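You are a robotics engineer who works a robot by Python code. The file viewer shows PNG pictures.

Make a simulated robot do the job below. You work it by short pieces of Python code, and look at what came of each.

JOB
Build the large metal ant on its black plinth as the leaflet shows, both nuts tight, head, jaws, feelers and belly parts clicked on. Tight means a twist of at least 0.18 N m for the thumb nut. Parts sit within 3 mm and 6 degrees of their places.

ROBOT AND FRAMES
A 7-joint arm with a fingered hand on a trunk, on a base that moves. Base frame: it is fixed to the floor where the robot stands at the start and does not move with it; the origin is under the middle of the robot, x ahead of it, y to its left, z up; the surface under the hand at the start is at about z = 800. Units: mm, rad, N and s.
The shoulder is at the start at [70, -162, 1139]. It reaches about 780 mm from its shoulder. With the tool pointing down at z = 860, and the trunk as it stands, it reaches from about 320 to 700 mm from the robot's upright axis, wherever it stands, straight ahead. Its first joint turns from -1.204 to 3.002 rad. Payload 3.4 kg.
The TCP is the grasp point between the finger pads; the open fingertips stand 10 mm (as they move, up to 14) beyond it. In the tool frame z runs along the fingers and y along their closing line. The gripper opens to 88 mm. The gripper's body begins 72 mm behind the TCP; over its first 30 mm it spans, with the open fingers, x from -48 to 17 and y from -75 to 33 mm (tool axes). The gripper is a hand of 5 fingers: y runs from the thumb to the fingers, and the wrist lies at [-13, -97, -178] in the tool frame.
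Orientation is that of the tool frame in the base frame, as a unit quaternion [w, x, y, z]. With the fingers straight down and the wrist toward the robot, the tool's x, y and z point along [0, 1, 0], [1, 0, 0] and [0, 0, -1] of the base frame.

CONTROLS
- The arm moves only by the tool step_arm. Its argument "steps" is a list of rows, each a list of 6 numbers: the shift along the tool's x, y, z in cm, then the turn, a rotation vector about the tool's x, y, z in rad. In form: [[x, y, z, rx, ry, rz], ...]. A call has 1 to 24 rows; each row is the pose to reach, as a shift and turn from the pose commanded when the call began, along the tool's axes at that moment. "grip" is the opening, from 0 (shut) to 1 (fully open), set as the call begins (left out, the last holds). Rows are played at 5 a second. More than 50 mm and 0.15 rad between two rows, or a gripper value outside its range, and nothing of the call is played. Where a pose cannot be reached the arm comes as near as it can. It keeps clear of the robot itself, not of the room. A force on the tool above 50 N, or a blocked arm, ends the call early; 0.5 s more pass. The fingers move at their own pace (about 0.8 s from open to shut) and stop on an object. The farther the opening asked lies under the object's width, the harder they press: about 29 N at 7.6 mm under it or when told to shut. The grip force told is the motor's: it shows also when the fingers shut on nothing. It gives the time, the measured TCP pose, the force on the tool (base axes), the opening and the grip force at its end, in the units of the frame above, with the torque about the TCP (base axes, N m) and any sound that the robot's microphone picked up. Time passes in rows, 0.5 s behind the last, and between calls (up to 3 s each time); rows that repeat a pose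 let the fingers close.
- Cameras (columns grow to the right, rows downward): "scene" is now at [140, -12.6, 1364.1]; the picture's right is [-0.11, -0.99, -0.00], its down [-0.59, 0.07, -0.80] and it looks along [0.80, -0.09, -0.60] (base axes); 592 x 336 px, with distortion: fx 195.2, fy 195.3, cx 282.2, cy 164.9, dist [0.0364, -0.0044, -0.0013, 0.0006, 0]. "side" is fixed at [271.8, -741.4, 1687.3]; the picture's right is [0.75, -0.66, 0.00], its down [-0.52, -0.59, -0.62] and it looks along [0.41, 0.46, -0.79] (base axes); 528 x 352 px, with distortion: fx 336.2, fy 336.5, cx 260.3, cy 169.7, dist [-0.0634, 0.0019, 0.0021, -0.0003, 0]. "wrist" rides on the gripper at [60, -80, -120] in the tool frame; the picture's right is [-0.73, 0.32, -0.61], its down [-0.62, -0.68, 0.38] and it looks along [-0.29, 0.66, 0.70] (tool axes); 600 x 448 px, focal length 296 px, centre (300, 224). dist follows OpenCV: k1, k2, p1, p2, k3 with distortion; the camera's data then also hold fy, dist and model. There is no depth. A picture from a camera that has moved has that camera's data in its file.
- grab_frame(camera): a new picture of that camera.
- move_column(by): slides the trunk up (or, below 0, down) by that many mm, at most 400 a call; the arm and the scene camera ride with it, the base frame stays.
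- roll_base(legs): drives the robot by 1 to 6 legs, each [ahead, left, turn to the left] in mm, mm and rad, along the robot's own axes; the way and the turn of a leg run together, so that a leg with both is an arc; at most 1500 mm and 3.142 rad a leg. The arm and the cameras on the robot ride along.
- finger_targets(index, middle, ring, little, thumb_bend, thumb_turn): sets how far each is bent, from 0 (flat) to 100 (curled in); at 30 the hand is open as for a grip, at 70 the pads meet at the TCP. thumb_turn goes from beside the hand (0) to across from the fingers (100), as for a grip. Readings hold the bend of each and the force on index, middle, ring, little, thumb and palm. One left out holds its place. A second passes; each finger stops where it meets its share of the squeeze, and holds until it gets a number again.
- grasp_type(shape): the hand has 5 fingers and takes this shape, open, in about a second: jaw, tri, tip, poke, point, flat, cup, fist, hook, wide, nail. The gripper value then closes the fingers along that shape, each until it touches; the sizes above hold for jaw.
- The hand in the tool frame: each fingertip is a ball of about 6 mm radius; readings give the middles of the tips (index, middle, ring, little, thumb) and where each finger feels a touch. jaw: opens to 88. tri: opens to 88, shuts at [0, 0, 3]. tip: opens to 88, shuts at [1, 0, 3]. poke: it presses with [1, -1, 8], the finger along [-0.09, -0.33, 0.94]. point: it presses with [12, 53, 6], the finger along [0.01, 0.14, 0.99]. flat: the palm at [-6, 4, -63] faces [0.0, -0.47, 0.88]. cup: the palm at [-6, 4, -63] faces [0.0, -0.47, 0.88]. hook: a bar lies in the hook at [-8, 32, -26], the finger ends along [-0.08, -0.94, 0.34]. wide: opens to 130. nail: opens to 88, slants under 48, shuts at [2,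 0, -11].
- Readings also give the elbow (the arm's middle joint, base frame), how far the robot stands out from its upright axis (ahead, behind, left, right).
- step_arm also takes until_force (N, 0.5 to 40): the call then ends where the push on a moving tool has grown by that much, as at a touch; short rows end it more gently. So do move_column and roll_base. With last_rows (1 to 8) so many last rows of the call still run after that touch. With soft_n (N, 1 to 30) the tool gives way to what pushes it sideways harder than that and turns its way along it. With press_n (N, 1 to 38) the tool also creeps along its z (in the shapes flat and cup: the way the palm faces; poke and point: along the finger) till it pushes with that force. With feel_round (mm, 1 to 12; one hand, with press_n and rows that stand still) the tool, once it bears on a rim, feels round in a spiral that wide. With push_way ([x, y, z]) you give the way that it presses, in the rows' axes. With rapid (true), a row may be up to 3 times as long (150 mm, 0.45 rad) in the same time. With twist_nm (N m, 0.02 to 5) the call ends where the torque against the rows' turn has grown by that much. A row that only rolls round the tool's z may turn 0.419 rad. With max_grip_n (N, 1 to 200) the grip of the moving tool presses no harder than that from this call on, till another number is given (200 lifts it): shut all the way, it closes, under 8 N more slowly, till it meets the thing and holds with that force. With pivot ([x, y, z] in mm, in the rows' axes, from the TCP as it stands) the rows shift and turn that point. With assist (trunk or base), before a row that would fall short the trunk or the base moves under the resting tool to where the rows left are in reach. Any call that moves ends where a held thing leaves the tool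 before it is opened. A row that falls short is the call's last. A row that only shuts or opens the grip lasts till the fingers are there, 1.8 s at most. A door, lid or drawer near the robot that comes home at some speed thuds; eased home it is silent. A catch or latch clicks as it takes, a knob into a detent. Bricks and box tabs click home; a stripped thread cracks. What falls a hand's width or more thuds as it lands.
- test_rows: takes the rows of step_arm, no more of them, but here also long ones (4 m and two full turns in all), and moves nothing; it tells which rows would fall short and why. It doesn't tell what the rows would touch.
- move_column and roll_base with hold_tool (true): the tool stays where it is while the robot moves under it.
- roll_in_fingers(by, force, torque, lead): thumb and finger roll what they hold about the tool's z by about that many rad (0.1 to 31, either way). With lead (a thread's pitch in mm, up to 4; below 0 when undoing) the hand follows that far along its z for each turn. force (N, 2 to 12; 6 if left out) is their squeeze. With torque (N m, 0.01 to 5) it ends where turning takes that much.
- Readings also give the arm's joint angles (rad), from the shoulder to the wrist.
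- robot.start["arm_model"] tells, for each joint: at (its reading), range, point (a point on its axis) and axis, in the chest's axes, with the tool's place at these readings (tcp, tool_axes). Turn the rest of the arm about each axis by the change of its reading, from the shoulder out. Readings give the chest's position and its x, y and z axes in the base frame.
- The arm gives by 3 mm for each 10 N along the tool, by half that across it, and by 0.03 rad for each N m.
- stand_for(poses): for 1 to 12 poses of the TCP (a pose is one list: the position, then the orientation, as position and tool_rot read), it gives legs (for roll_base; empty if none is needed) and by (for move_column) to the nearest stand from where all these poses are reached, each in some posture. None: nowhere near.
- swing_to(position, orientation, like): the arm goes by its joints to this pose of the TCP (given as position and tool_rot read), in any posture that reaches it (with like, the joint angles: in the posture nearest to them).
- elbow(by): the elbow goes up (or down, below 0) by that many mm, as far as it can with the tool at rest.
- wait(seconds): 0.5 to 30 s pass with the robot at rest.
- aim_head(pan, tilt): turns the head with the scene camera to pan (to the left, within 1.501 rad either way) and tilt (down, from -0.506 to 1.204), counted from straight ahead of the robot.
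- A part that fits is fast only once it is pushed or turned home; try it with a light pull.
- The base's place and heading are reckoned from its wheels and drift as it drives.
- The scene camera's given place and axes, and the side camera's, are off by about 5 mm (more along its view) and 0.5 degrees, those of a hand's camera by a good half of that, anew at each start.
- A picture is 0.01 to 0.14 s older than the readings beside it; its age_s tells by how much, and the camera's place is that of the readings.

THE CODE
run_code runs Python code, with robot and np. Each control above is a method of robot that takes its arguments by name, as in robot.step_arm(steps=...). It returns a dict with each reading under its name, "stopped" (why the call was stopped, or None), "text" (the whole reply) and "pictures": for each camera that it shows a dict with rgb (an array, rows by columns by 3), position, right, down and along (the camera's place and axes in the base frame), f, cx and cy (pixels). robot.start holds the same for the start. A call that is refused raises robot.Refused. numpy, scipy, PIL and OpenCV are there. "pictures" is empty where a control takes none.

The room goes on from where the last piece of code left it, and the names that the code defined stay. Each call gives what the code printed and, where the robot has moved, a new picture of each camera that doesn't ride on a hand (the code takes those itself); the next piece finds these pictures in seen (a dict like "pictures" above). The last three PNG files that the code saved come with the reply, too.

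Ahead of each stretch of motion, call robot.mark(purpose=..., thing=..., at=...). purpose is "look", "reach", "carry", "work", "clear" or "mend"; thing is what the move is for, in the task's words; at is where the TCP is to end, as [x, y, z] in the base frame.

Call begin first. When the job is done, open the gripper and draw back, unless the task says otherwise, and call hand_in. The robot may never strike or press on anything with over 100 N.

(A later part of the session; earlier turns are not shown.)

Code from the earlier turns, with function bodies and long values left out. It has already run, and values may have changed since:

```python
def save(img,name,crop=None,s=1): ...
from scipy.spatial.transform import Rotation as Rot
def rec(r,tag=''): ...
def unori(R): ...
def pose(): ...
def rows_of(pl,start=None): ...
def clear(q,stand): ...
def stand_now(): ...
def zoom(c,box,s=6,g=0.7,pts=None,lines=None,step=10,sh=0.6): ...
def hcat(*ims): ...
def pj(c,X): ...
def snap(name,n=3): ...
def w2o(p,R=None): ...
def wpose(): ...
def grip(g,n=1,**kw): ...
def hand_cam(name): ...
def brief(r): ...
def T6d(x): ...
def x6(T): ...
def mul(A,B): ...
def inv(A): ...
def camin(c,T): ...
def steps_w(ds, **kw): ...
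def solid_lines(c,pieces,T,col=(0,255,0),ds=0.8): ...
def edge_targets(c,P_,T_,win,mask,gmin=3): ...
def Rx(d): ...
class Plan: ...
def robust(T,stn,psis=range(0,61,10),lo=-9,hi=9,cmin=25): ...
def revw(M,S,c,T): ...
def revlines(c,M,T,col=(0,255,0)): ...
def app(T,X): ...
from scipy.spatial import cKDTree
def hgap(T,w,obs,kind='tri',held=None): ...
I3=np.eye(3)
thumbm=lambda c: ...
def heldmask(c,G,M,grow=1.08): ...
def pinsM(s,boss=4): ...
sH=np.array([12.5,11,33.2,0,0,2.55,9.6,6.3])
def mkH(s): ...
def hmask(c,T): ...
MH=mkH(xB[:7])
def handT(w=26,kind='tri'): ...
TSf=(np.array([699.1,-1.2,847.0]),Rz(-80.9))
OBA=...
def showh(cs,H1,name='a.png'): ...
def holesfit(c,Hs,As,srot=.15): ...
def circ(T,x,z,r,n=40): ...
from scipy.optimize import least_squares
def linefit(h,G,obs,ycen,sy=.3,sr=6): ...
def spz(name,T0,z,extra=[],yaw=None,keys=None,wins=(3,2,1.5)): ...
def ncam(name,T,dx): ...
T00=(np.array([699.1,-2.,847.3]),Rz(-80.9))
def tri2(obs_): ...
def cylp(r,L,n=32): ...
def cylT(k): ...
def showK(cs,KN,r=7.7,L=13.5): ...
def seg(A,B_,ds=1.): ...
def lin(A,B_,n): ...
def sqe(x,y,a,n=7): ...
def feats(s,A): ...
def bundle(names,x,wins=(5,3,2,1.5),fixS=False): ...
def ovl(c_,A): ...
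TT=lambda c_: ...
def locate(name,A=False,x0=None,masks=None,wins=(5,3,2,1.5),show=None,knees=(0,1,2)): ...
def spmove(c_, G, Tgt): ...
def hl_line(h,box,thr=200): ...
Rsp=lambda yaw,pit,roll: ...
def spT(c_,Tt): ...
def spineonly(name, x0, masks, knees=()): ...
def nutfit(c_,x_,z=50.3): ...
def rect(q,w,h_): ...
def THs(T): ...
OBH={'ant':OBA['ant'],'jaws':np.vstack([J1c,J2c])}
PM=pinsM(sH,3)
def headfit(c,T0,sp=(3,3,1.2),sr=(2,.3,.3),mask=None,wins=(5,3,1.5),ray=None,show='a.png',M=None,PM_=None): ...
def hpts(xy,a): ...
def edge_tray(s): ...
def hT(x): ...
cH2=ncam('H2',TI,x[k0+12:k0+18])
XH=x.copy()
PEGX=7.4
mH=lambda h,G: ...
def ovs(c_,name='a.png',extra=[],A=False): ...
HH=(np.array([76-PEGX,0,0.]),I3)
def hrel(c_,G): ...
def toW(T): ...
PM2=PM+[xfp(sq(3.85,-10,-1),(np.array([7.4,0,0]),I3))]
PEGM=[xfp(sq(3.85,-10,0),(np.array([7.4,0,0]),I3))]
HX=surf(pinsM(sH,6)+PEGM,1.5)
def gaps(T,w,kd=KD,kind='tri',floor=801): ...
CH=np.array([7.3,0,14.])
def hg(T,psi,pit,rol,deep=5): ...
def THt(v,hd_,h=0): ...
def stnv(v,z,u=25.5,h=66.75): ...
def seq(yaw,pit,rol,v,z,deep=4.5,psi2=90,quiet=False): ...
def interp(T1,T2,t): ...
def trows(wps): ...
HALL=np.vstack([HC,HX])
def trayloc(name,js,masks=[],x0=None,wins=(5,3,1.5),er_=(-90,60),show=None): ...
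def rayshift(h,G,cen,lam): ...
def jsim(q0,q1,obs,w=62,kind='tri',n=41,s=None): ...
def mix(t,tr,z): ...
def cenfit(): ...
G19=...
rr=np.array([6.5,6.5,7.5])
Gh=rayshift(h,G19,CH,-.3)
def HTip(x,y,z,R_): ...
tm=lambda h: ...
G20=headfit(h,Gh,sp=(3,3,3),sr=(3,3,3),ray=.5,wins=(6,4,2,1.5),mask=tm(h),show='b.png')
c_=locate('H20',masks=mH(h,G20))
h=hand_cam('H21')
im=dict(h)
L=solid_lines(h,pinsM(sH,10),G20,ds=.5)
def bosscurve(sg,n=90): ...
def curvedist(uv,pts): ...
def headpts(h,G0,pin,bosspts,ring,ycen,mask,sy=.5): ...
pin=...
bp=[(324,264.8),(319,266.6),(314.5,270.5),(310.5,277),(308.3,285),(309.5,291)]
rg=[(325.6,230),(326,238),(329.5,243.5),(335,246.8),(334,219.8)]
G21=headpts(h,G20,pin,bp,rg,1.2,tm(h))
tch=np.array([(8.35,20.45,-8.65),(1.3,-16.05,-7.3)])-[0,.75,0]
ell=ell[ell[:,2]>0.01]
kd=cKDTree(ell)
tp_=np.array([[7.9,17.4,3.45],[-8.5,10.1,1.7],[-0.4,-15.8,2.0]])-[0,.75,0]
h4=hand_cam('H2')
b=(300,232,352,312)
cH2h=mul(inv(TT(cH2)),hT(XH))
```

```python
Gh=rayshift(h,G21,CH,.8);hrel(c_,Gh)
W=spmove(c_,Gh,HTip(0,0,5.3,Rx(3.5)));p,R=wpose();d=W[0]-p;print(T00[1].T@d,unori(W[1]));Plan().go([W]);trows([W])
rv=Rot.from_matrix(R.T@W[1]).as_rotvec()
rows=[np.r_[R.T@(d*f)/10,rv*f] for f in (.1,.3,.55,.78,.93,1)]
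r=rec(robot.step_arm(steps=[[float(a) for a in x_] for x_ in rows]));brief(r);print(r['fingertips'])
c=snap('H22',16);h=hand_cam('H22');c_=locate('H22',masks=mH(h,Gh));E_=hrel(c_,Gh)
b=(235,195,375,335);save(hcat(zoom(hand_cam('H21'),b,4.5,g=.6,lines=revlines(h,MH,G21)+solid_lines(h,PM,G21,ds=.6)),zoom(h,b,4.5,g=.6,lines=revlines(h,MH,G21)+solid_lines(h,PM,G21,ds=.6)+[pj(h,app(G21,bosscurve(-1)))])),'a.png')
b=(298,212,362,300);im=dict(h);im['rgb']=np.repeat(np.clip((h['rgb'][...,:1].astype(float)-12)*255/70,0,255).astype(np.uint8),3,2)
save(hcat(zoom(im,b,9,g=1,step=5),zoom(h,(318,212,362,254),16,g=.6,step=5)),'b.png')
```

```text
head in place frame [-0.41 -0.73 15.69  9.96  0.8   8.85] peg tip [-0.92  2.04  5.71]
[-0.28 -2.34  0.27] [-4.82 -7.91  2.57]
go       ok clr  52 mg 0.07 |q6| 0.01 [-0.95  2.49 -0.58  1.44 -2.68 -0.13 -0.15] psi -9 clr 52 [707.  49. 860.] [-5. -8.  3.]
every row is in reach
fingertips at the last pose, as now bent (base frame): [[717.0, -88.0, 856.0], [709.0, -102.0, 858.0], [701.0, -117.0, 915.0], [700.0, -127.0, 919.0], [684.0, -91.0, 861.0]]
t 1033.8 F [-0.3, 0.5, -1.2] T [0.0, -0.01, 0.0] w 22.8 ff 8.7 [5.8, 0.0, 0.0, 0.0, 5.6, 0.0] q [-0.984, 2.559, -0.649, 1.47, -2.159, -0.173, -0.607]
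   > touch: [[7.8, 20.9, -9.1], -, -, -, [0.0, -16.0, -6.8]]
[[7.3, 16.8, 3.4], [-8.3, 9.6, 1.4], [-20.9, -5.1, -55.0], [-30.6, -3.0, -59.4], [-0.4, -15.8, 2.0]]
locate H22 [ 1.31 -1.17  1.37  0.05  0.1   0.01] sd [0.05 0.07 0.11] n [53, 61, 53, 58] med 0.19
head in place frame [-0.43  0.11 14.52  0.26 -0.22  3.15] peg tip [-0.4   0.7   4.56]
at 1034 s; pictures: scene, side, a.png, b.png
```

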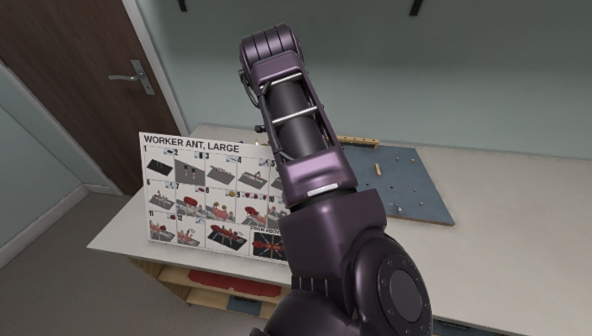

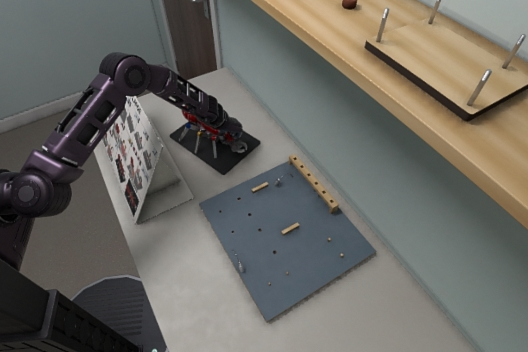

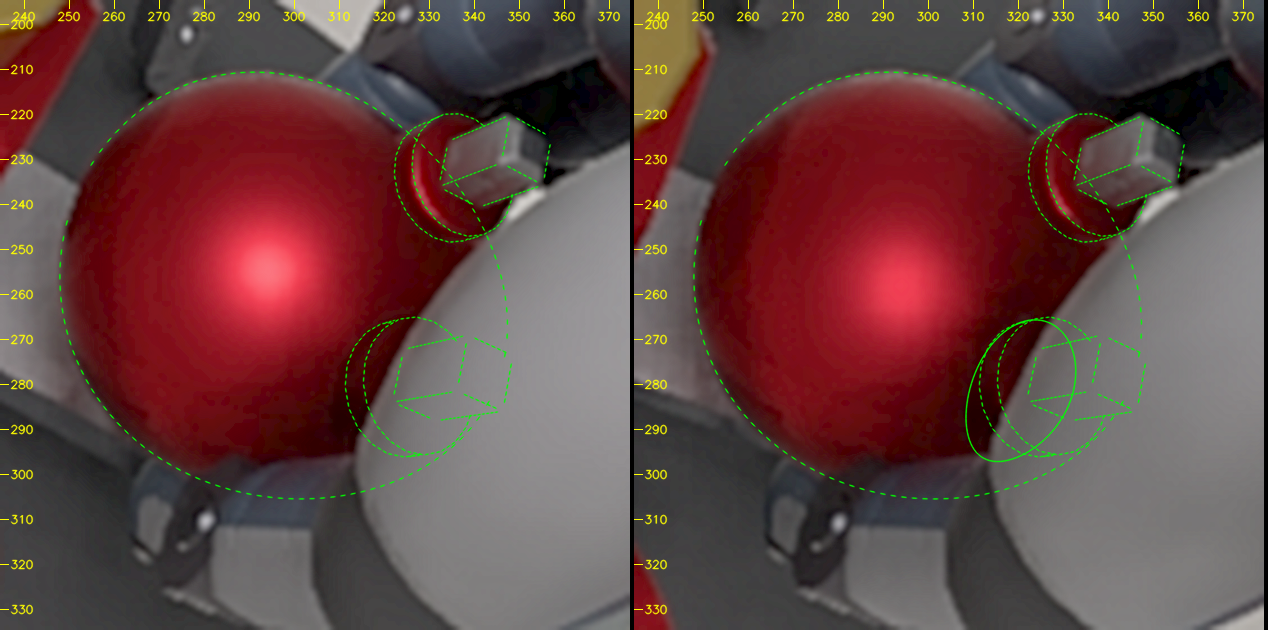

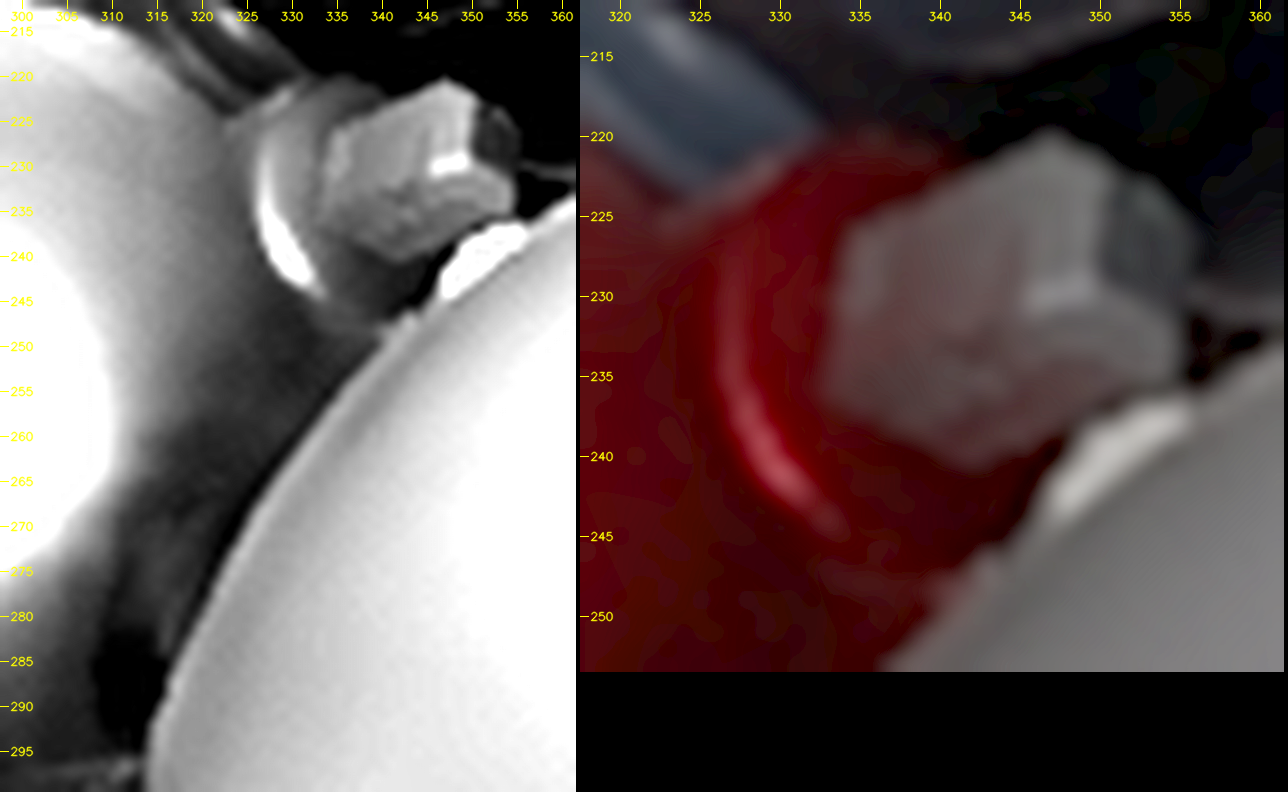

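```python
r=steps_w([T00[1]@np.array(a) for a in ((.5,-.8,-.7),(.5,-.8,-.7),(.5,-.8,-.7))])
c=snap('H23',12);h=hand_cam('H23');c_=locate('H23',masks=mH(h,Gh));E_=hrel(c_,Gh)
save(zoom(h,(235,195,375,335),4.5,g=.6,lines=revlines(h,MH,G21)+solid_lines(h,PM,G21,ds=.6)),'a.png')
```

```text
t 1034.5 F [0.6, 0.3, -0.8] T [0.01, -0.01, 0.02] w 22.8 ff 7.7 [5.7, 0.1, 0.0, 0.0, 5.4, 0.0] q [-0.974, 2.553, -0.644, 1.48, -2.161, -0.161, -0.618]
   > mean force: [0.34, 0.09, -0.92]
   > touch: [[8.6, 20.9, -9.2], -, -, -, [1.7, -16.1, -6.8]]
   moved [-2.91  0.33  1.5 ] world [704.76 -81.06 860.5 ] [-4.56 -8.17  2.42] clear 50
locate H23 [ 2.36 -0.06 -0.04  0.08  0.    0.07] sd [0.05 0.06 0.11] n [55, 62, 53, 59] med 0.20
head in place frame [-0.17 -1.61 14.63  0.31 -0.16  3.21] peg tip [-0.14 -1.01  4.66]
at 1035 s; pictures: scene, side, a.png
```

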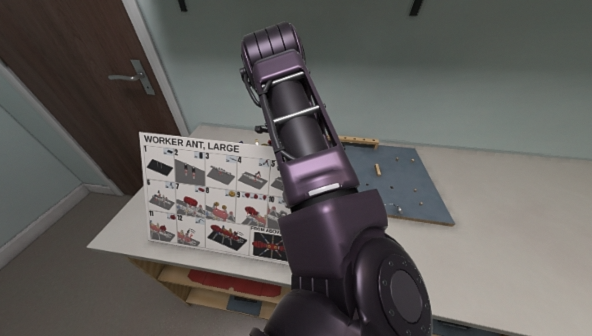

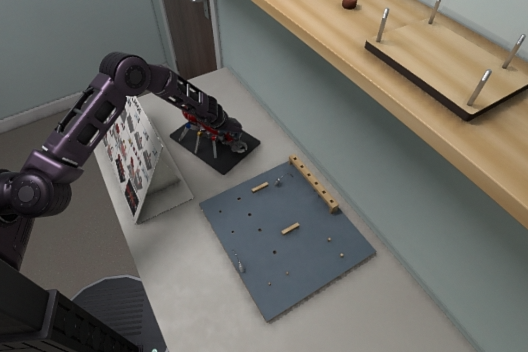

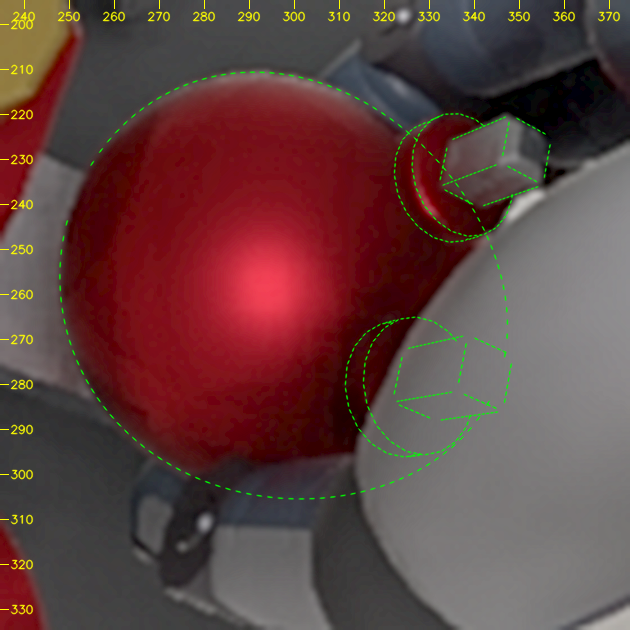

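```python
r=steps_w([T00[1]@np.array(a) for a in ((.1,.7,-.7),(.1,.7,-.7),(.1,.7,-.7))])
c=snap('H24',12);h=hand_cam('H24');c_=locate('H24',masks=mH(h,Gh));E_=hrel(c_,Gh)
save(zoom(h,(235,195,375,335),4.5,g=.6,lines=revlines(h,MH,G21)+solid_lines(h,PM,G21,ds=.6)),'a.png')
```

```text
t 1035.2 F [-0.1, -0.6, 0.1] T [0.02, 0.02, 0.03] w 22.8 ff 8.0 [5.8, 0.0, 0.0, 0.0, 5.5, 0.0] q [-0.977, 2.552, -0.642, 1.477, -2.161, -0.161, -0.618]
   > mean force: [0.08, -0.33, -0.64]
   > touch: [[8.3, 21.5, -8.2], -, -, -, [1.8, -16.3, -6.4]]
   moved [ 1.03 -1.27 -2.4 ] world [705.79 -82.33 858.1 ] [-4.57 -8.16  2.26] clear 50
locate H24 [ 0.93 -0.65  1.19  0.05  0.09  0.04] sd [0.05 0.06 0.11] n [54, 61, 54, 57] med 0.19
head in place frame [-0.18 -1.38 13.43  0.29 -0.23  3.15] peg tip [-0.14 -0.79  3.48]
at 1035 s; pictures: scene, side, a.png
```

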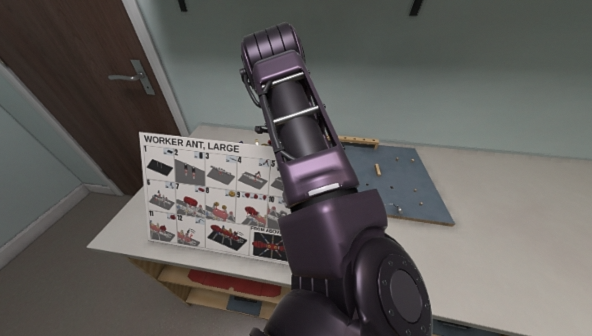

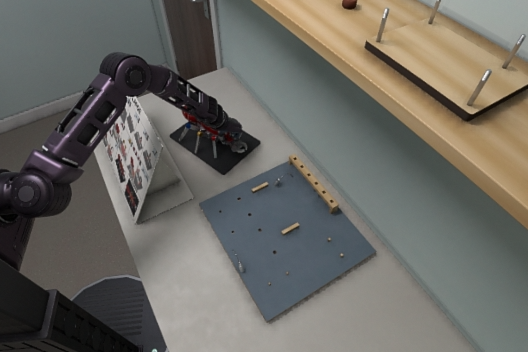

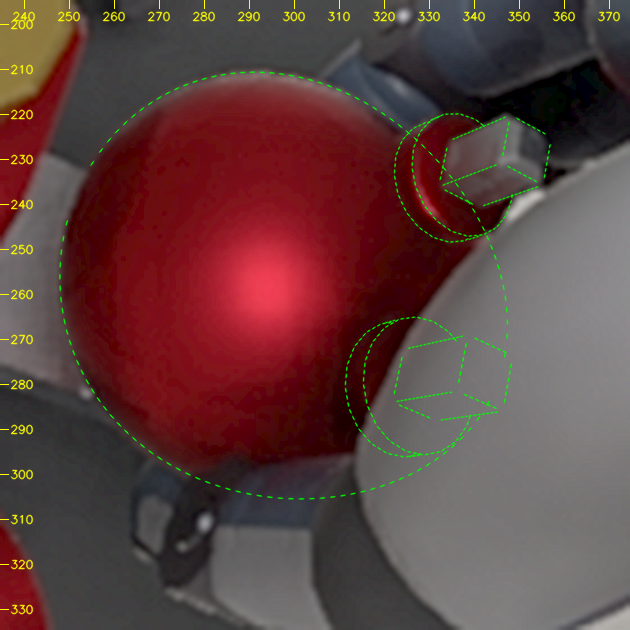

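```python
r=steps_w([T00[1]@np.array(a) for a in ((.1,.7,-.8),(.1,.7,-.8),(.1,.7,-.8))])
c=snap('H25',12);h=hand_cam('H25');c_=locate('H25',masks=mH(h,Gh));E_=hrel(c_,Gh)
save(zoom(h,(235,195,375,335),4.5,g=.6,lines=revlines(h,MH,G21)+solid_lines(h,PM,G21,ds=.6)),'a.png')
```

```text
t 1035.9 F [-0.5, -0.8, -0.3] T [0.0, -0.01, 0.01] w 22.8 ff 8.3 [5.8, 0.1, 0.0, 0.0, 5.5, 0.0] q [-0.984, 2.553, -0.644, 1.47, -2.161, -0.168, -0.614]
   > mean force: [-0.18, 0.23, -0.26]
   > touch: [[8.2, 21.2, -9.1], -, -, -, [0.7, -16.1, -6.3]]
   moved [ 0.67  1.02 -0.6 ] world [706.47 -81.31 857.5 ] [-4.57 -8.16  2.26] clear 49
locate H25 [ 2.19 -0.31  1.54  0.05  0.07  0.01] sd [0.05 0.07 0.11] n [51, 61, 55, 57] med 0.18
head in place frame [ 0.19 -0.21 13.18  0.27 -0.25  3.15] peg tip [0.24 0.38 3.23]
at 1036 s; pictures: scene, side, a.png
```

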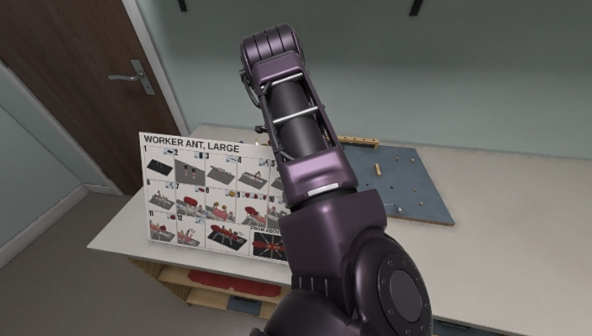

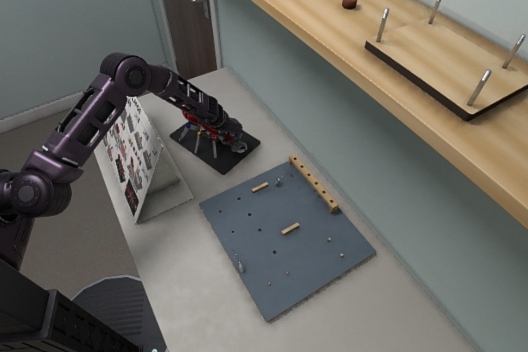

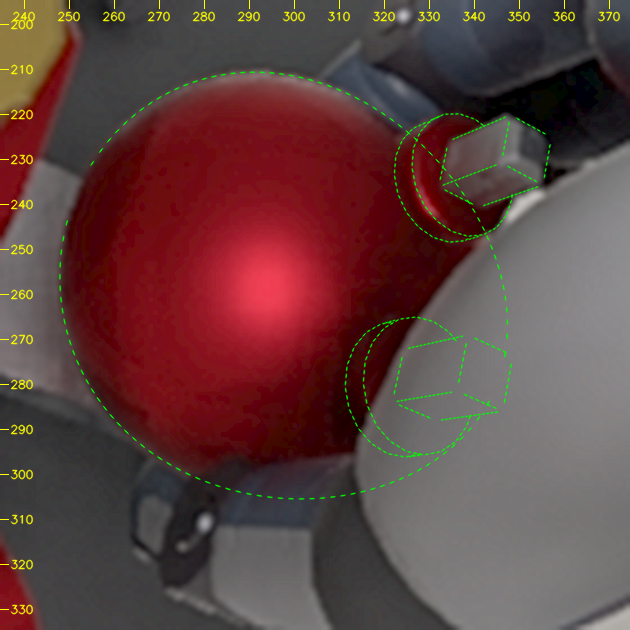

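```python
robot.mark(purpose='work',thing='head (let it slide into its hole)',at=[float(a) for a in wpose()[0]])
r=grip(0.42,4)
c=snap('H26',12);h=hand_cam('H26');c_=locate('H26',masks=mH(h,Gh)+heldmask(c_,HH,MH))
b=(225,195,375,345);save(hcat(zoom(h,b,4,g=.6),zoom(c_,b,4,g=.6,lines=revlines(c_,MH,HH)+solid_lines(c_,PM,HH,ds=.6))),'a.png')
```

```text
t 1037.5 F [-0.7, -0.4, -0.1] T [0.02, 0.0, 0.02] w 35.7 ff 0.0 [0.0, 0.0, 0.0, 0.1, 0.1, 0.1] q [-0.983, 2.553, -0.644, 1.47, -2.161, -0.168, -0.614]
   > mean force: [0.03, -0.41, -0.2]
   tips [[8.0, 24.2, 3.2], [-7.1, 23.7, 3.8], [-20.4, -6.5, -46.9], [-30.5, -6.9, -51.7], [-0.4, -25.0, 2.3]]
locate H26 [ 2.14 -0.31  1.44  0.08  0.09  0.01] sd [0.05 0.07 0.12] n [40, 61, 55, 58] med 0.19
at 1038 s; pictures: scene, side, a.png
```

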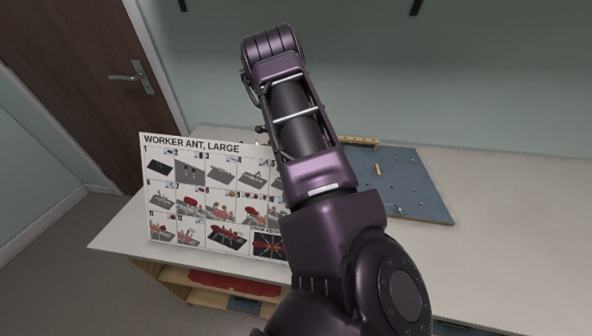

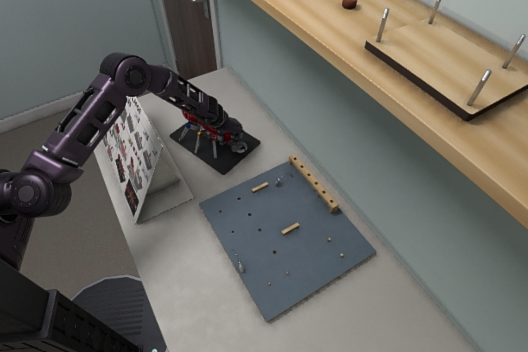

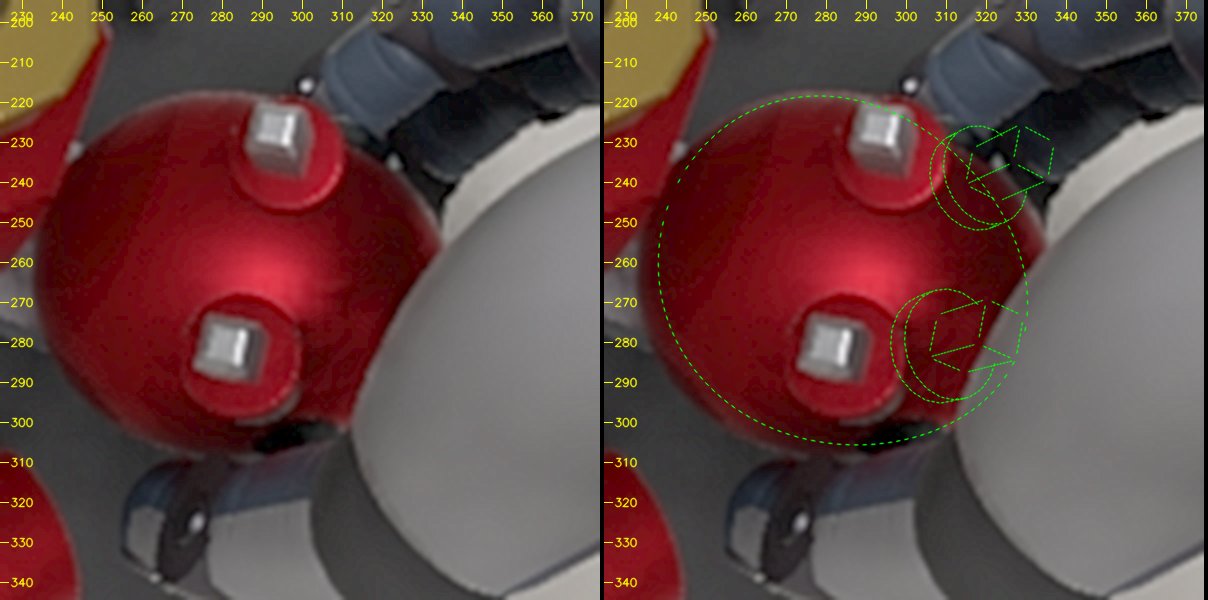

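```python
Xm=np.array([(12.5,11,43.5),(12.5,-11,43.5),(12.5,11,33.2),(12.5,-11,33.2),(7.3,0,14)]);uv=np.array([(293.3,226.5),(280.5,281),(297,232.5),(285,283.3),(285,263)])
f=lambda x:np.r_[(pj(c_,app((x[:3],Rot.from_euler('ZYX',x[3:],degrees=True).as_matrix()),Xm-CH))-uv).ravel(),x[1]/1.5]
s=least_squares(f,[70,0,22,0,-35,0]);x=s.x;print(s.cost,x);R_=Rot.from_euler('ZYX',x[3:],degrees=True).as_matrix()
T26=headfit(c_,(x[:3]-R_@CH,R_),sp=(2,2,2),sr=(5,5,5),wins=(4,2.5,1.5),mask=tm(h)[:3]+[np.array([[255,312],[275,308],[312,305],[315,345],[255,345]])]);print(x6(T26),'centre',app(T26,CH))
print('peg corners',(app(T26,PEGM[0]['V'])-[76,0,0]).round(1));X=app(T26,ell);print('lowest body',X[X[:,2].argmin()],'rear',X[X[:,0].argmin()])
print('tips',app(TT(c_),c['r']['fingertips']).round(1));print('thorax gap',cKDTree(app(inv(TSf),OBA['ant'])).query(X)[0].min())
```

```text
2.597783269058497 [ 72.3   -2.54  20.18  -1.64 -35.38  14.42]
headfit [-0.88 -0.77  1.55  0.11  0.   -0.33] sd [0.15 0.17 0.34 0.29 0.37 0.29] n 83 318 med 0.30
[ 73.43   0.03   6.44  -1.51 -35.4   14.02] centre [71.43 -3.31 21.74]
peg corners [[ 6.4 -1.5 -0.2]
 [12.7 -1.7  4.3]
 [11.8  5.8  5.8]
 [ 5.6  6.   1.3]
 [ 0.8 -3.8  7.7]
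 [ 7.  -4.  12.2]
 [ 6.2  3.5 13.7]
 [-0.1  3.7  9.3]]
lowest body [65.15 -4.49 -0.06] rear [47.7  -2.35 16.4 ]
tips [[ 79.2  19.2   5.9]
 [ 93.7  15.    4.8]
 [103.2 -10.8  58.6]
 [113.3 -13.   63. ]
 [ 75.9 -30.   13.4]]
thorax gap 6.523564405344553
at 1038 s; pictures: a.png
```

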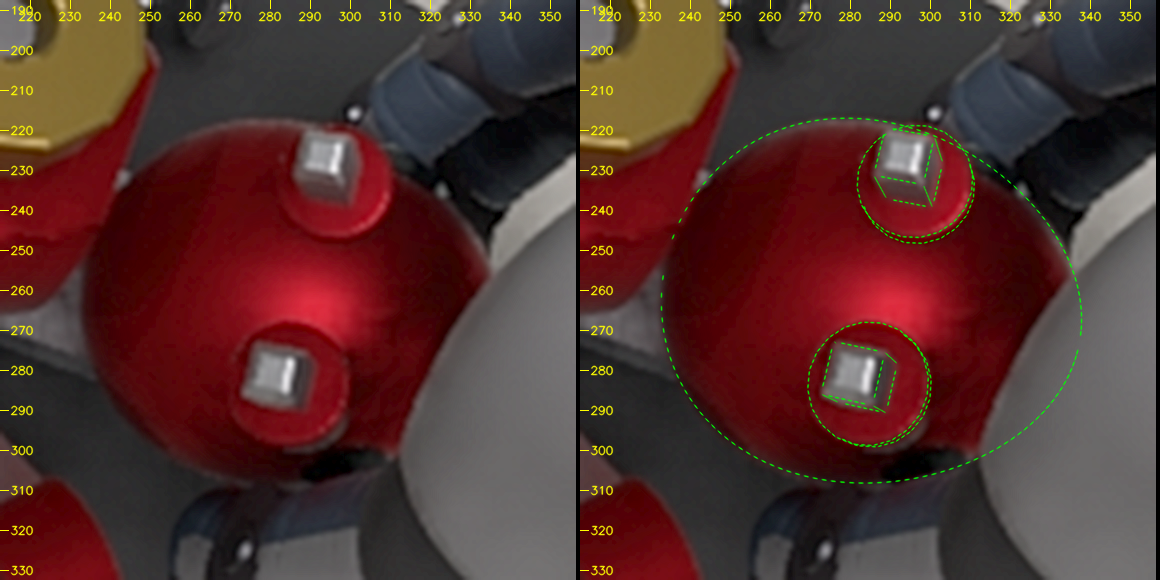

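```python
Tn=TT(c_);Gn=mul(inv(Tn),T26);print('centre in tool',app(Gn,CH).round(1))
def padgap(G,w,shift=-.75):
    S,lab=handT(w,'tri');S=S.copy();S[:,1]+=shift;X=app(inv(G),S[:,:3]);d=kd.query(X)[0]-S[:,3];o={}
    for l,a in zip(lab,d):
        if l in('index','middle','thumb','ring'): o[l]=round(float(min(o.get(l,99),a)),1)
    d2=cKDTree(HX).query(X)[0]-S[:,3];o['pins']=round(float(d2.min()),1);return o
print('now',padgap(Gn,36.2),'| when gripped at 7 N',padgap(Gh0:=T6d([6.5,-1.2,10.8,178.6,4.2,-179.6]),33.5))
ANT_s={'ant':app(inv(TSf),OBA['ant']),'jaws':app(inv(TSf),OBH['jaws'])};CS=app(T26,CH);s=stand_now()
for yaw in (-10,0,7):
  for pit in (0,10):
    for rol in (-22,-12):
        R_=Rsp(yaw,pit,rol);A=(CS-R_@[0,-.6,0.3],R_);G_=mul(inv(A),T26);B=mul(HH,inv(G_))
        print(yaw,pit,rol,'close',G_[1].T[:,1].round(2),padgap(G_,46),hgap(A,46,ANT_s),'mg %.2f'%robust(toW(A),s)[0],'| place',unori(toW(B)[1]).round(),hgap(B,40,ANT_s),'mg %.2f'%robust(toW(B),s)[0])
```

```text
centre in tool [10.7 -1.5 -9. ]
now {'index': 0.8, 'middle': 6.3, 'ring': 7.2, 'thumb': -0.5, 'pins': 4.3} | when gripped at 7 N {'index': -3.4, 'middle': -2.4, 'ring': 7.9, 'thumb': -5.0, 'pins': 4.5}
-10 0 -22 close [ 0.12  0.94 -0.32] {'index': 2.1, 'middle': 2.7, 'ring': 9.8, 'thumb': 0.8, 'pins': 5.8} {'ant': (-2.4, 'thumb'), 'jaws': (19.6, 'middle')} mg 0.22 | place [  2. -19.  11.] {'ant': (14.7, 'index'), 'jaws': (14.6, 'middle')} mg 0.31
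-10 0 -12 close [ 0.12  0.94 -0.32] {'index': 1.9, 'middle': 2.9, 'ring': 8.5, 'thumb': 0.8, 'pins': 5.6} {'ant': (0.3, 'thumb'), 'jaws': (19.2, 'middle')} mg 0.34 | place [  2. -19.  21.] {'ant': (10.5, 'ring'), 'jaws': (10.5, 'ring')} mg 0.39
-10 10 -22 close [ 0.22  0.96 -0.18] {'index': 2.0, 'middle': 2.3, 'ring': 10.2, 'thumb': 0.3, 'pins': 9.0} {'ant': (-7.3, 'thumb'), 'jaws': (22.2, 'middle')} mg 0.00 | place [ -4. -10.  10.] {'ant': (12.4, 'middle'), 'jaws': (12.3, 'middle')} mg 0.48
-10 10 -12 close [ 0.22  0.96 -0.18] {'index': 1.9, 'middle': 2.4, 'ring': 8.8, 'thumb': 0.3, 'pins': 8.8} {'ant': (-4.2, 'thumb'), 'jaws': (21.7, 'middle')} mg 0.00 | place [ -4. -10.  20.] {'ant': (11.2, 'middle'), 'jaws': (11.1, 'middle')} mg 0.70
0 0 -22 close [-0.02  0.97 -0.23] {'index': 1.4, 'middle': 2.6, 'ring': 9.9, 'thumb': 1.0, 'pins': 6.1} {'ant': (1.4, 'thumb'), 'jaws': (24.5, 'middle')} mg 0.29 | place [ 10. -13.  14.] {'ant': (11.6, 'index'), 'jaws': (16.9, 'ring')} mg 0.42
0 0 -12 close [-0.02  0.97 -0.23] {'index': 1.3, 'middle': 2.6, 'ring': 8.5, 'thumb': 1.0, 'pins': 6.1} {'ant': (4.9, 'thumb'), 'jaws': (24.2, 'middle')} mg 0.41 | place [ 10. -13.  24.] {'ant': (11.4, 'ring'), 'jaws': (11.4, 'ring')} mg 0.47
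0 10 -22 close [ 0.08  0.99 -0.09] {'index': 1.5, 'middle': 2.3, 'ring': 10.1, 'thumb': 0.6, 'pins': 9.0} {'ant': (-2.8, 'thumb'), 'jaws': (26.7, 'middle')} mg 0.00 | place [ 5. -5. 13.] {'ant': (15.0, 'index'), 'jaws': (16.6, 'middle')} mg 0.68
0 10 -12 close [ 0.08  0.99 -0.09] {'index': 1.4, 'middle': 2.3, 'ring': 8.7, 'thumb': 0.6, 'pins': 8.9} {'ant': (1.6, 'thumb'), 'jaws': (26.3, 'middle')} mg 0.00 | place [ 5. -5. 23.] {'ant': (14.6, 'ring'), 'jaws': (14.6, 'ring')} mg 0.87
7 0 -22 close [-0.12  0.98 -0.16] {'index': 0.9, 'middle': 2.3, 'ring': 10.0, 'thumb': 1.1, 'pins': 6.5} {'ant': (3.1, 'index'), 'jaws': (28.0, 'thumb')} mg 0.35 | place [16. -9. 15.] {'ant': (10.4, 'index'), 'jaws': (18.3, 'ring')} mg 0.51
7 0 -12 close [-0.12  0.98 -0.16] {'index': 0.8, 'middle': 2.4, 'ring': 8.6, 'thumb': 1.1, 'pins': 6.6} {'ant': (4.7, 'index'), 'jaws': (27.8, 'middle')} mg 0.47 | place [16. -9. 25.] {'ant': (12.5, 'index'), 'jaws': (12.5, 'ring')} mg 0.51
7 10 -22 close [-0.02  1.   -0.02] {'index': 1.1, 'middle': 2.2, 'ring': 10.0, 'thumb': 0.9, 'pins': 8.5} {'ant': (1.7, 'thumb'), 'jaws': (26.7, 'thumb')} mg 0.00 | place [10. -1. 14.] {'ant': (13.8, 'index'), 'jaws': (19.7, 'middle')} mg 0.85
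7 10 -12 close [-0.02  1.   -0.02] {'index': 1.1, 'middle': 2.2, 'ring': 8.6, 'thumb': 0.8, 'pins': 8.4} {'ant': (6.2, 'thumb'), 'jaws': (27.0, 'thumb')} mg 0.00 | place [10. -1. 24.] {'ant': (14.1, 'index'), 'jaws': (15.0, 'ring')} mg 0.88
at 1038 s; pictures: none, as the robot has not moved
```

```python
R_=Rsp(4,3,-10);A=(CS-R_@[0,-.6,0.3],R_);G_=mul(inv(A),T26);B=mul(HH,inv(G_));print(unori(toW(B)[1]).round(),robust(toW(A),s)[0],robust(toW(B),s)[0])
def around(t): R_=interp(Tn,A,t)[1];return (CS-R_@(app(Gn,CH)*(1-t)+np.array([0,-.6,.3])*t),R_)
for t in (0,.25,.5,.75,1): T=around(t);print(padgap(mul(inv(T),T26),47),hgap(T,47,ANT_s))
Ws=[spT(c_,around(t)) for t in (.05,.2,.42,.66,.87,1)];trows(Ws);Plan().go(Ws[2::3])
```

```text
[12. -8. 26.] 0.49868213430835007 0.704367835398009
{'index': 5.2, 'middle': 9.9, 'ring': 7.2, 'thumb': 4.1, 'pins': 8.7} {'ant': (5.6, 'middle'), 'jaws': (5.4, 'middle')}
{'index': 3.9, 'middle': 8.0, 'ring': 6.3, 'thumb': 2.9, 'pins': 7.9} {'ant': (9.7, 'thumb'), 'jaws': (9.9, 'middle')}
{'index': 2.9, 'middle': 6.1, 'ring': 6.3, 'thumb': 2.0, 'pins': 7.5} {'ant': (9.0, 'thumb'), 'jaws': (15.0, 'middle')}
{'index': 2.1, 'middle': 4.4, 'ring': 7.0, 'thumb': 1.5, 'pins': 7.4} {'ant': (7.9, 'thumb'), 'jaws': (20.8, 'middle')}
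{'index': 1.6, 'middle': 2.9, 'ring': 8.3, 'thumb': 1.4, 'pins': 7.5} {'ant': (6.3, 'index'), 'jaws': (26.9, 'middle')}
every row is in reach
fingertips at the last pose, as now bent (base frame): [[724.0, -72.0, 866.0], [727.0, -87.0, 868.0], [696.0, -98.0, 918.0], [696.0, -106.0, 925.0], [678.0, -89.0, 864.0]]
go       ok clr  40 mg 0.02 |q6| 0.09 [-0.78  2.29 -0.31  1.59 -2.26  0.39 -1.24] psi 18 clr 40 [709.  62. 868.] [ 13.   3. -10.]
at 1038 s; pictures: scene, side
```

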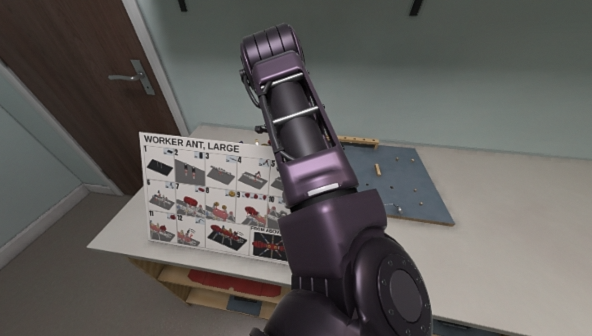

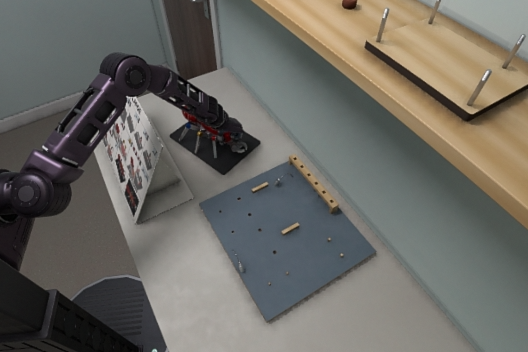

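```python
Ws=[spT(c_,around(t)) for t in (0,.05,.14,.26,.4,.54,.68,.81,.92,1)]
robot.mark(purpose='mend',thing='head (regrip on the spine)',at=[float(a) for a in Ws[-1][0]])
r=rec(robot.step_arm(steps=rows_of([w2o(*w) for w in Ws],pose()),grip=0.545));brief(r);print(r['fingertips'],clear(np.array(r['joint angles']),stand_now()))
c=snap('H27',12);h=hand_cam('H27');c_=locate('H27',masks=heldmask(ncam('H27',T00,np.zeros(6)),T26,MH))
T27=headfit(c_,T26,sp=(1,1,.5),sr=(3,3,3),wins=(4,2.5,1.5));G27=mul(inv(TT(c_)),T27);print(x6(T27),'centre in tool',app(G27,CH).round(2))
```

```text
t 1040.4 F [-0.1, 0.1, -0.1] T [-0.03, 0.02, 0.02] w 47.1 ff 0.1 [0.1, 0.0, 0.0, 0.0, 0.1, 0.0] q [-0.777, 2.358, -0.398, 1.63, -2.407, 0.337, -1.009]
[[7.6, 29.4, 3.2], [-8.3, 29.5, 2.9], [-20.4, -6.5, -46.9], [-30.5, -6.9, -51.7], [0.2, -31.1, 2.2]] 36.70029796943449
locate H27 [ 2.47  1.03  0.08 -0.01  0.03  0.12] sd [0.07 0.09 0.11] n [39, 53, 42, 49] med 0.23
headfit [ 0.42  0.5  -0.18  0.26 -0.18  1.15] sd [0.19 0.3  0.31 0.23 0.36 0.36] n 54 291 med 0.21
[ 73.87   0.77   6.31  -1.25 -35.64  15.02] centre in tool [ 0.85 -0.45  0.77]
at 1040 s; pictures: scene, side, a.png
```

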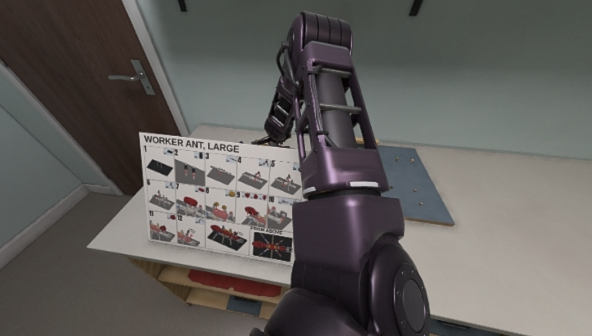

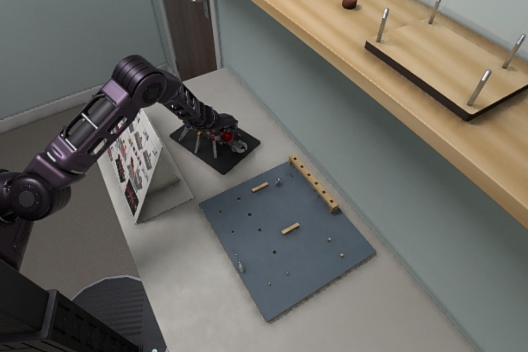

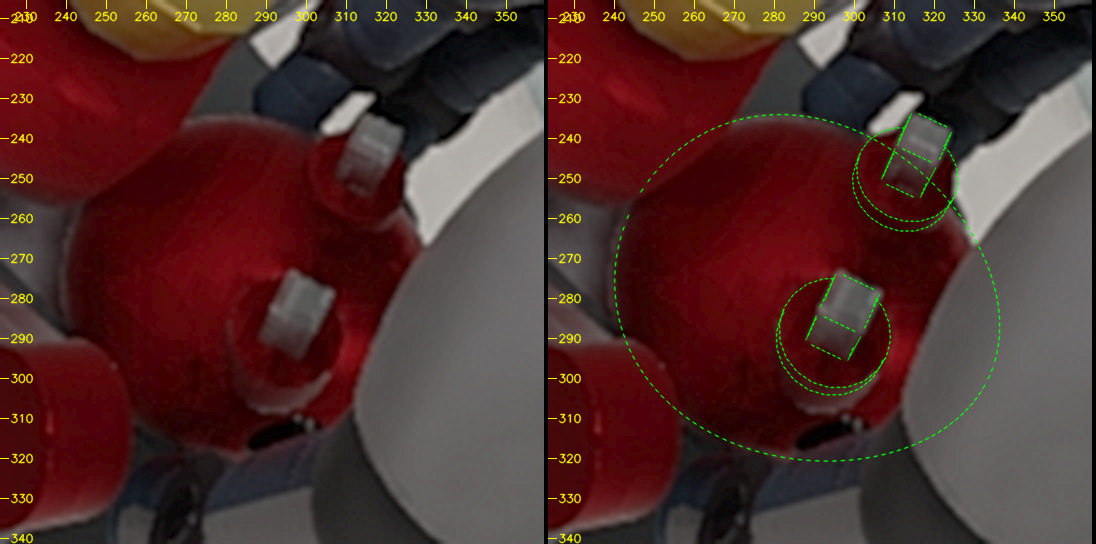

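```python
r=grip(0,8,max_grip_n=4.5)
c=snap('H28',12);h=hand_cam('H28');m28=thumbm(h)+[np.array([[225,285],[258,287],[260,345],[225,345]]),np.array([[225,210],[285,210],[268,238],[245,258],[225,258]])]
G28=headfit(h,G27,sp=(2,2,2),sr=(5,5,5),ray=.5,wins=(5,3,1.5),mask=m28);print(x6(G28),app(G28,CH).round(2))
```

```text
t 1042.4 F [0.3, -0.3, 0.8] T [0.0, -0.02, 0.03] w 36.6 ff 4.2 [2.4, 1.8, 0.0, 0.0, 4.2, 0.0] q [-0.778, 2.358, -0.398, 1.63, -2.407, 0.335, -1.007]
   > mean force: [0.06, 0.03, 0.39]
   > touch: [[8.0, 20.0, 2.3], [-7.0, 19.1, 3.1], -, -, [-0.1, -20.6, 3.3]]
   tips [[7.8, 24.8, 4.4], [-8.6, 23.3, 2.9], [-21.4, -4.7, -51.9], [-31.1, -6.7, -57.0], [-0.4, -25.1, 2.1]]
headfit [0.29 0.23 0.07 0.72 0.57 0.91] sd [0.16 0.28 0.33 0.25 0.39 0.43] n 41 252 med 0.25
[   1.69    2.51   16.38 -178.35   25.69 -168.82] [ 1.14 -0.22  0.84]
at 1042 s; pictures: scene, side, a.png
```

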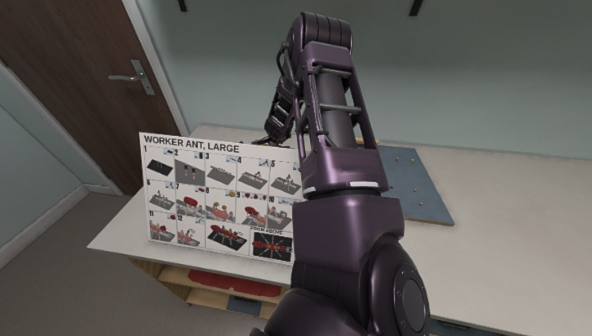

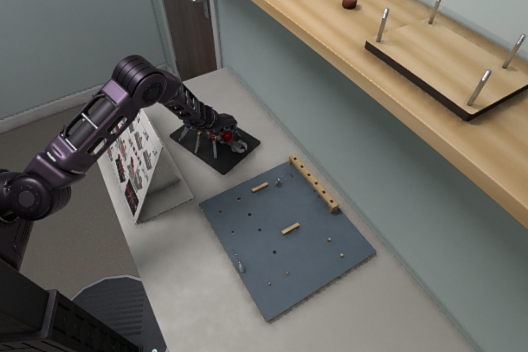

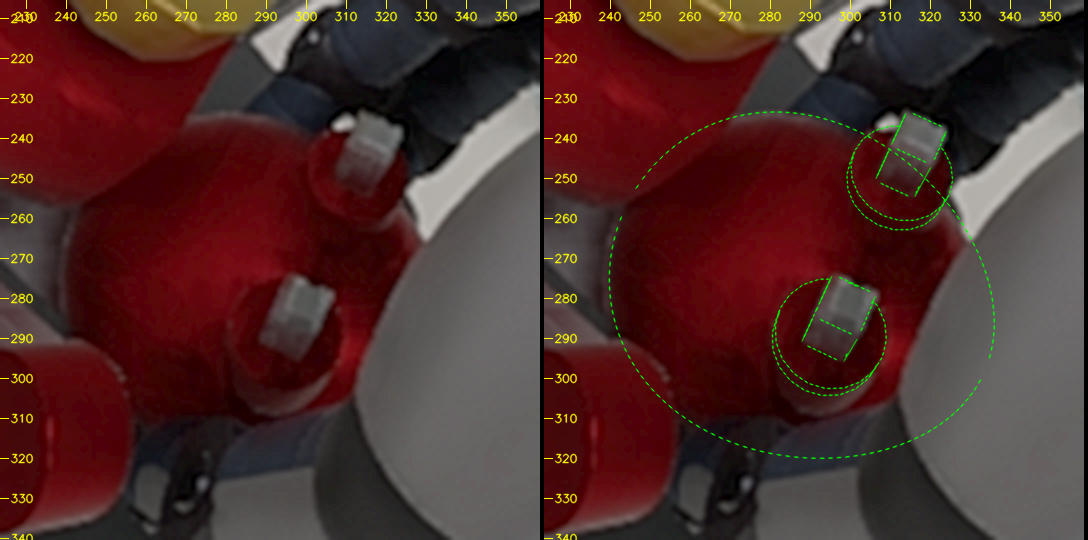

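```python
c_=locate('H28',masks=heldmask(ncam('H28',T00,c_['dx']),T27,MH));Th0=mul(TT(c_),G28);C0=app(Th0,CH);print(C0)
Tf=HTip(0,0,3.2,I3);C1=app(Tf,CH)
def hpose(t,tz,tr): R_=interp(Th0,Tf,tr)[1];C=np.r_[(C0+(C1-C0)*t)[:2],C0[2]+(C1[2]-C0[2])*tz];return (C-R_@CH,R_)
PS=[hpose(*a) for a in ((0,.15,0),(.05,.45,.02),(.15,.75,.07),(.28,.95,.16),(.42,1.05,.28),(.55,1.1,.4),(.67,1.1,.52),(.78,1.1,.64),(.87,1.08,.76),(.94,1.05,.87),(.98,1.02,.95),(1,1,1))]
print([round(float(app(T,HALL)[:,2].min()),1) for T in PS]);print(hgap(mul(PS[5],inv(G28)),40,ANT_s),hgap(mul(PS[-1],inv(G28)),40,ANT_s))
Ws=[spmove(c_,G28,T) for T in PS];trows(Ws);Plan().go(Ws[3::4]);print(unori(Ws[-1][1]))
```

```text
locate H28 [ 2.5   1.15  0.03 -0.05  0.04  0.09] sd [0.06 0.09 0.11] n [43, 59, 43, 48] med 0.28
[71.59 -2.38 21.11]
[0.1, 1.8, 3.3, 3.9, 3.9, 3.8, 3.5, 3.3, 3.2, 3.2, 3.2, 3.2]
{'ant': (12.3, 'index'), 'jaws': (23.5, 'middle')} {'ant': (14.8, 'index'), 'jaws': (20.4, 'middle')}
every row is in reach
fingertips at the last pose, as now bent (base frame): [[728.0, -75.0, 869.0], [727.0, -90.0, 864.0], [714.0, -129.0, 912.0], [714.0, -140.0, 912.0], [680.0, -91.0, 877.0]]
go       ok clr  38 mg 0.21 |q6| 0.00 [-0.82  2.19 -0.52  1.27 -2.26 -0.47 -0.84] psi 7 clr 70 [712.  57. 875.] [ 11. -10.  26.]
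[ 10.52 -10.41  25.94]
at 1042 s; pictures: scene, side
```

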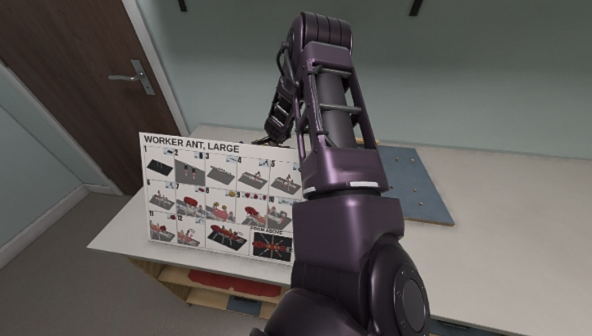

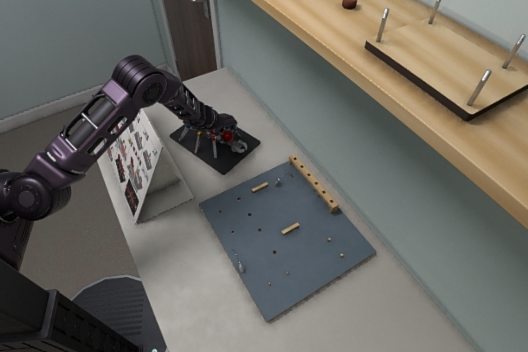

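```python
Tf=HTip(0,0,4.6,I3);C1=app(Tf,CH)
PS=[hpose(*a) for a in ((0,.15,0),(.05,.45,.02),(.15,.75,.07),(.28,.95,.16),(.42,1.05,.28),(.55,1.1,.4),(.67,1.1,.52),(.78,1.1,.64),(.87,1.08,.76),(.94,1.05,.87),(.98,1.02,.95),(1,1,1))]
Ws=[spmove(c_,G28,T) for T in PS];robot.mark(purpose='carry',thing='head',at=[float(a) for a in Ws[-1][0]-[0,0,14.6]])
r=rec(robot.step_arm(steps=rows_of([w2o(*w) for w in Ws],pose())));brief(r);print(r['fingertips'])
c=snap('H29',12);h=hand_cam('H29');G29=headfit(h,G28,sp=(2,2,2),sr=(6,6,6),ray=.5,wins=(6,4,2.5,1.5),mask=tm(h)[:3]);print(x6(G29),app(G29,CH).round(2))
c_=locate('H29',masks=mH(h,G29));E_=hrel(c_,G29);ovs(c_,'b.png')
```

```text
t 1045.1 F [-0.8, 0.2, -0.6] T [-0.01, 0.02, 0.01] w 36.7 ff 5.0 [2.6, 1.7, 0.1, 0.0, 4.3, 0.0] q [-0.77, 2.204, -0.572, 1.325, -2.203, -0.464, -0.897]
   > touch: [[7.4, 20.0, 2.8], [-7.1, 18.5, 3.4], -, -, [-0.2, -20.8, 2.8]]
[[6.5, 25.0, 2.4], [-6.8, 22.3, 2.5], [-21.5, -5.7, -52.8], [-31.1, -6.7, -57.0], [-0.4, -25.1, 2.1]]
headfit [ 0.29 -0.52  0.33  0.29  0.18 -0.62] sd [0.13 0.22 0.32 0.24 0.33 0.44] n 77 254 med 0.28
[   2.02    1.81   16.73 -178.7    25.57 -169.59] [ 1.43 -0.74  1.16]
locate H29 [ 0.08 -0.21  0.94  0.14  0.08 -0.07] sd [0.07 0.09 0.12] n [37, 58, 64, 54] med 0.22
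head in place frame [-0.89 -2.23 13.96  0.23  0.04 -0.36] peg tip [-0.89 -2.27  3.95]
at 1045 s; pictures: scene, side, a.png, b.png
```

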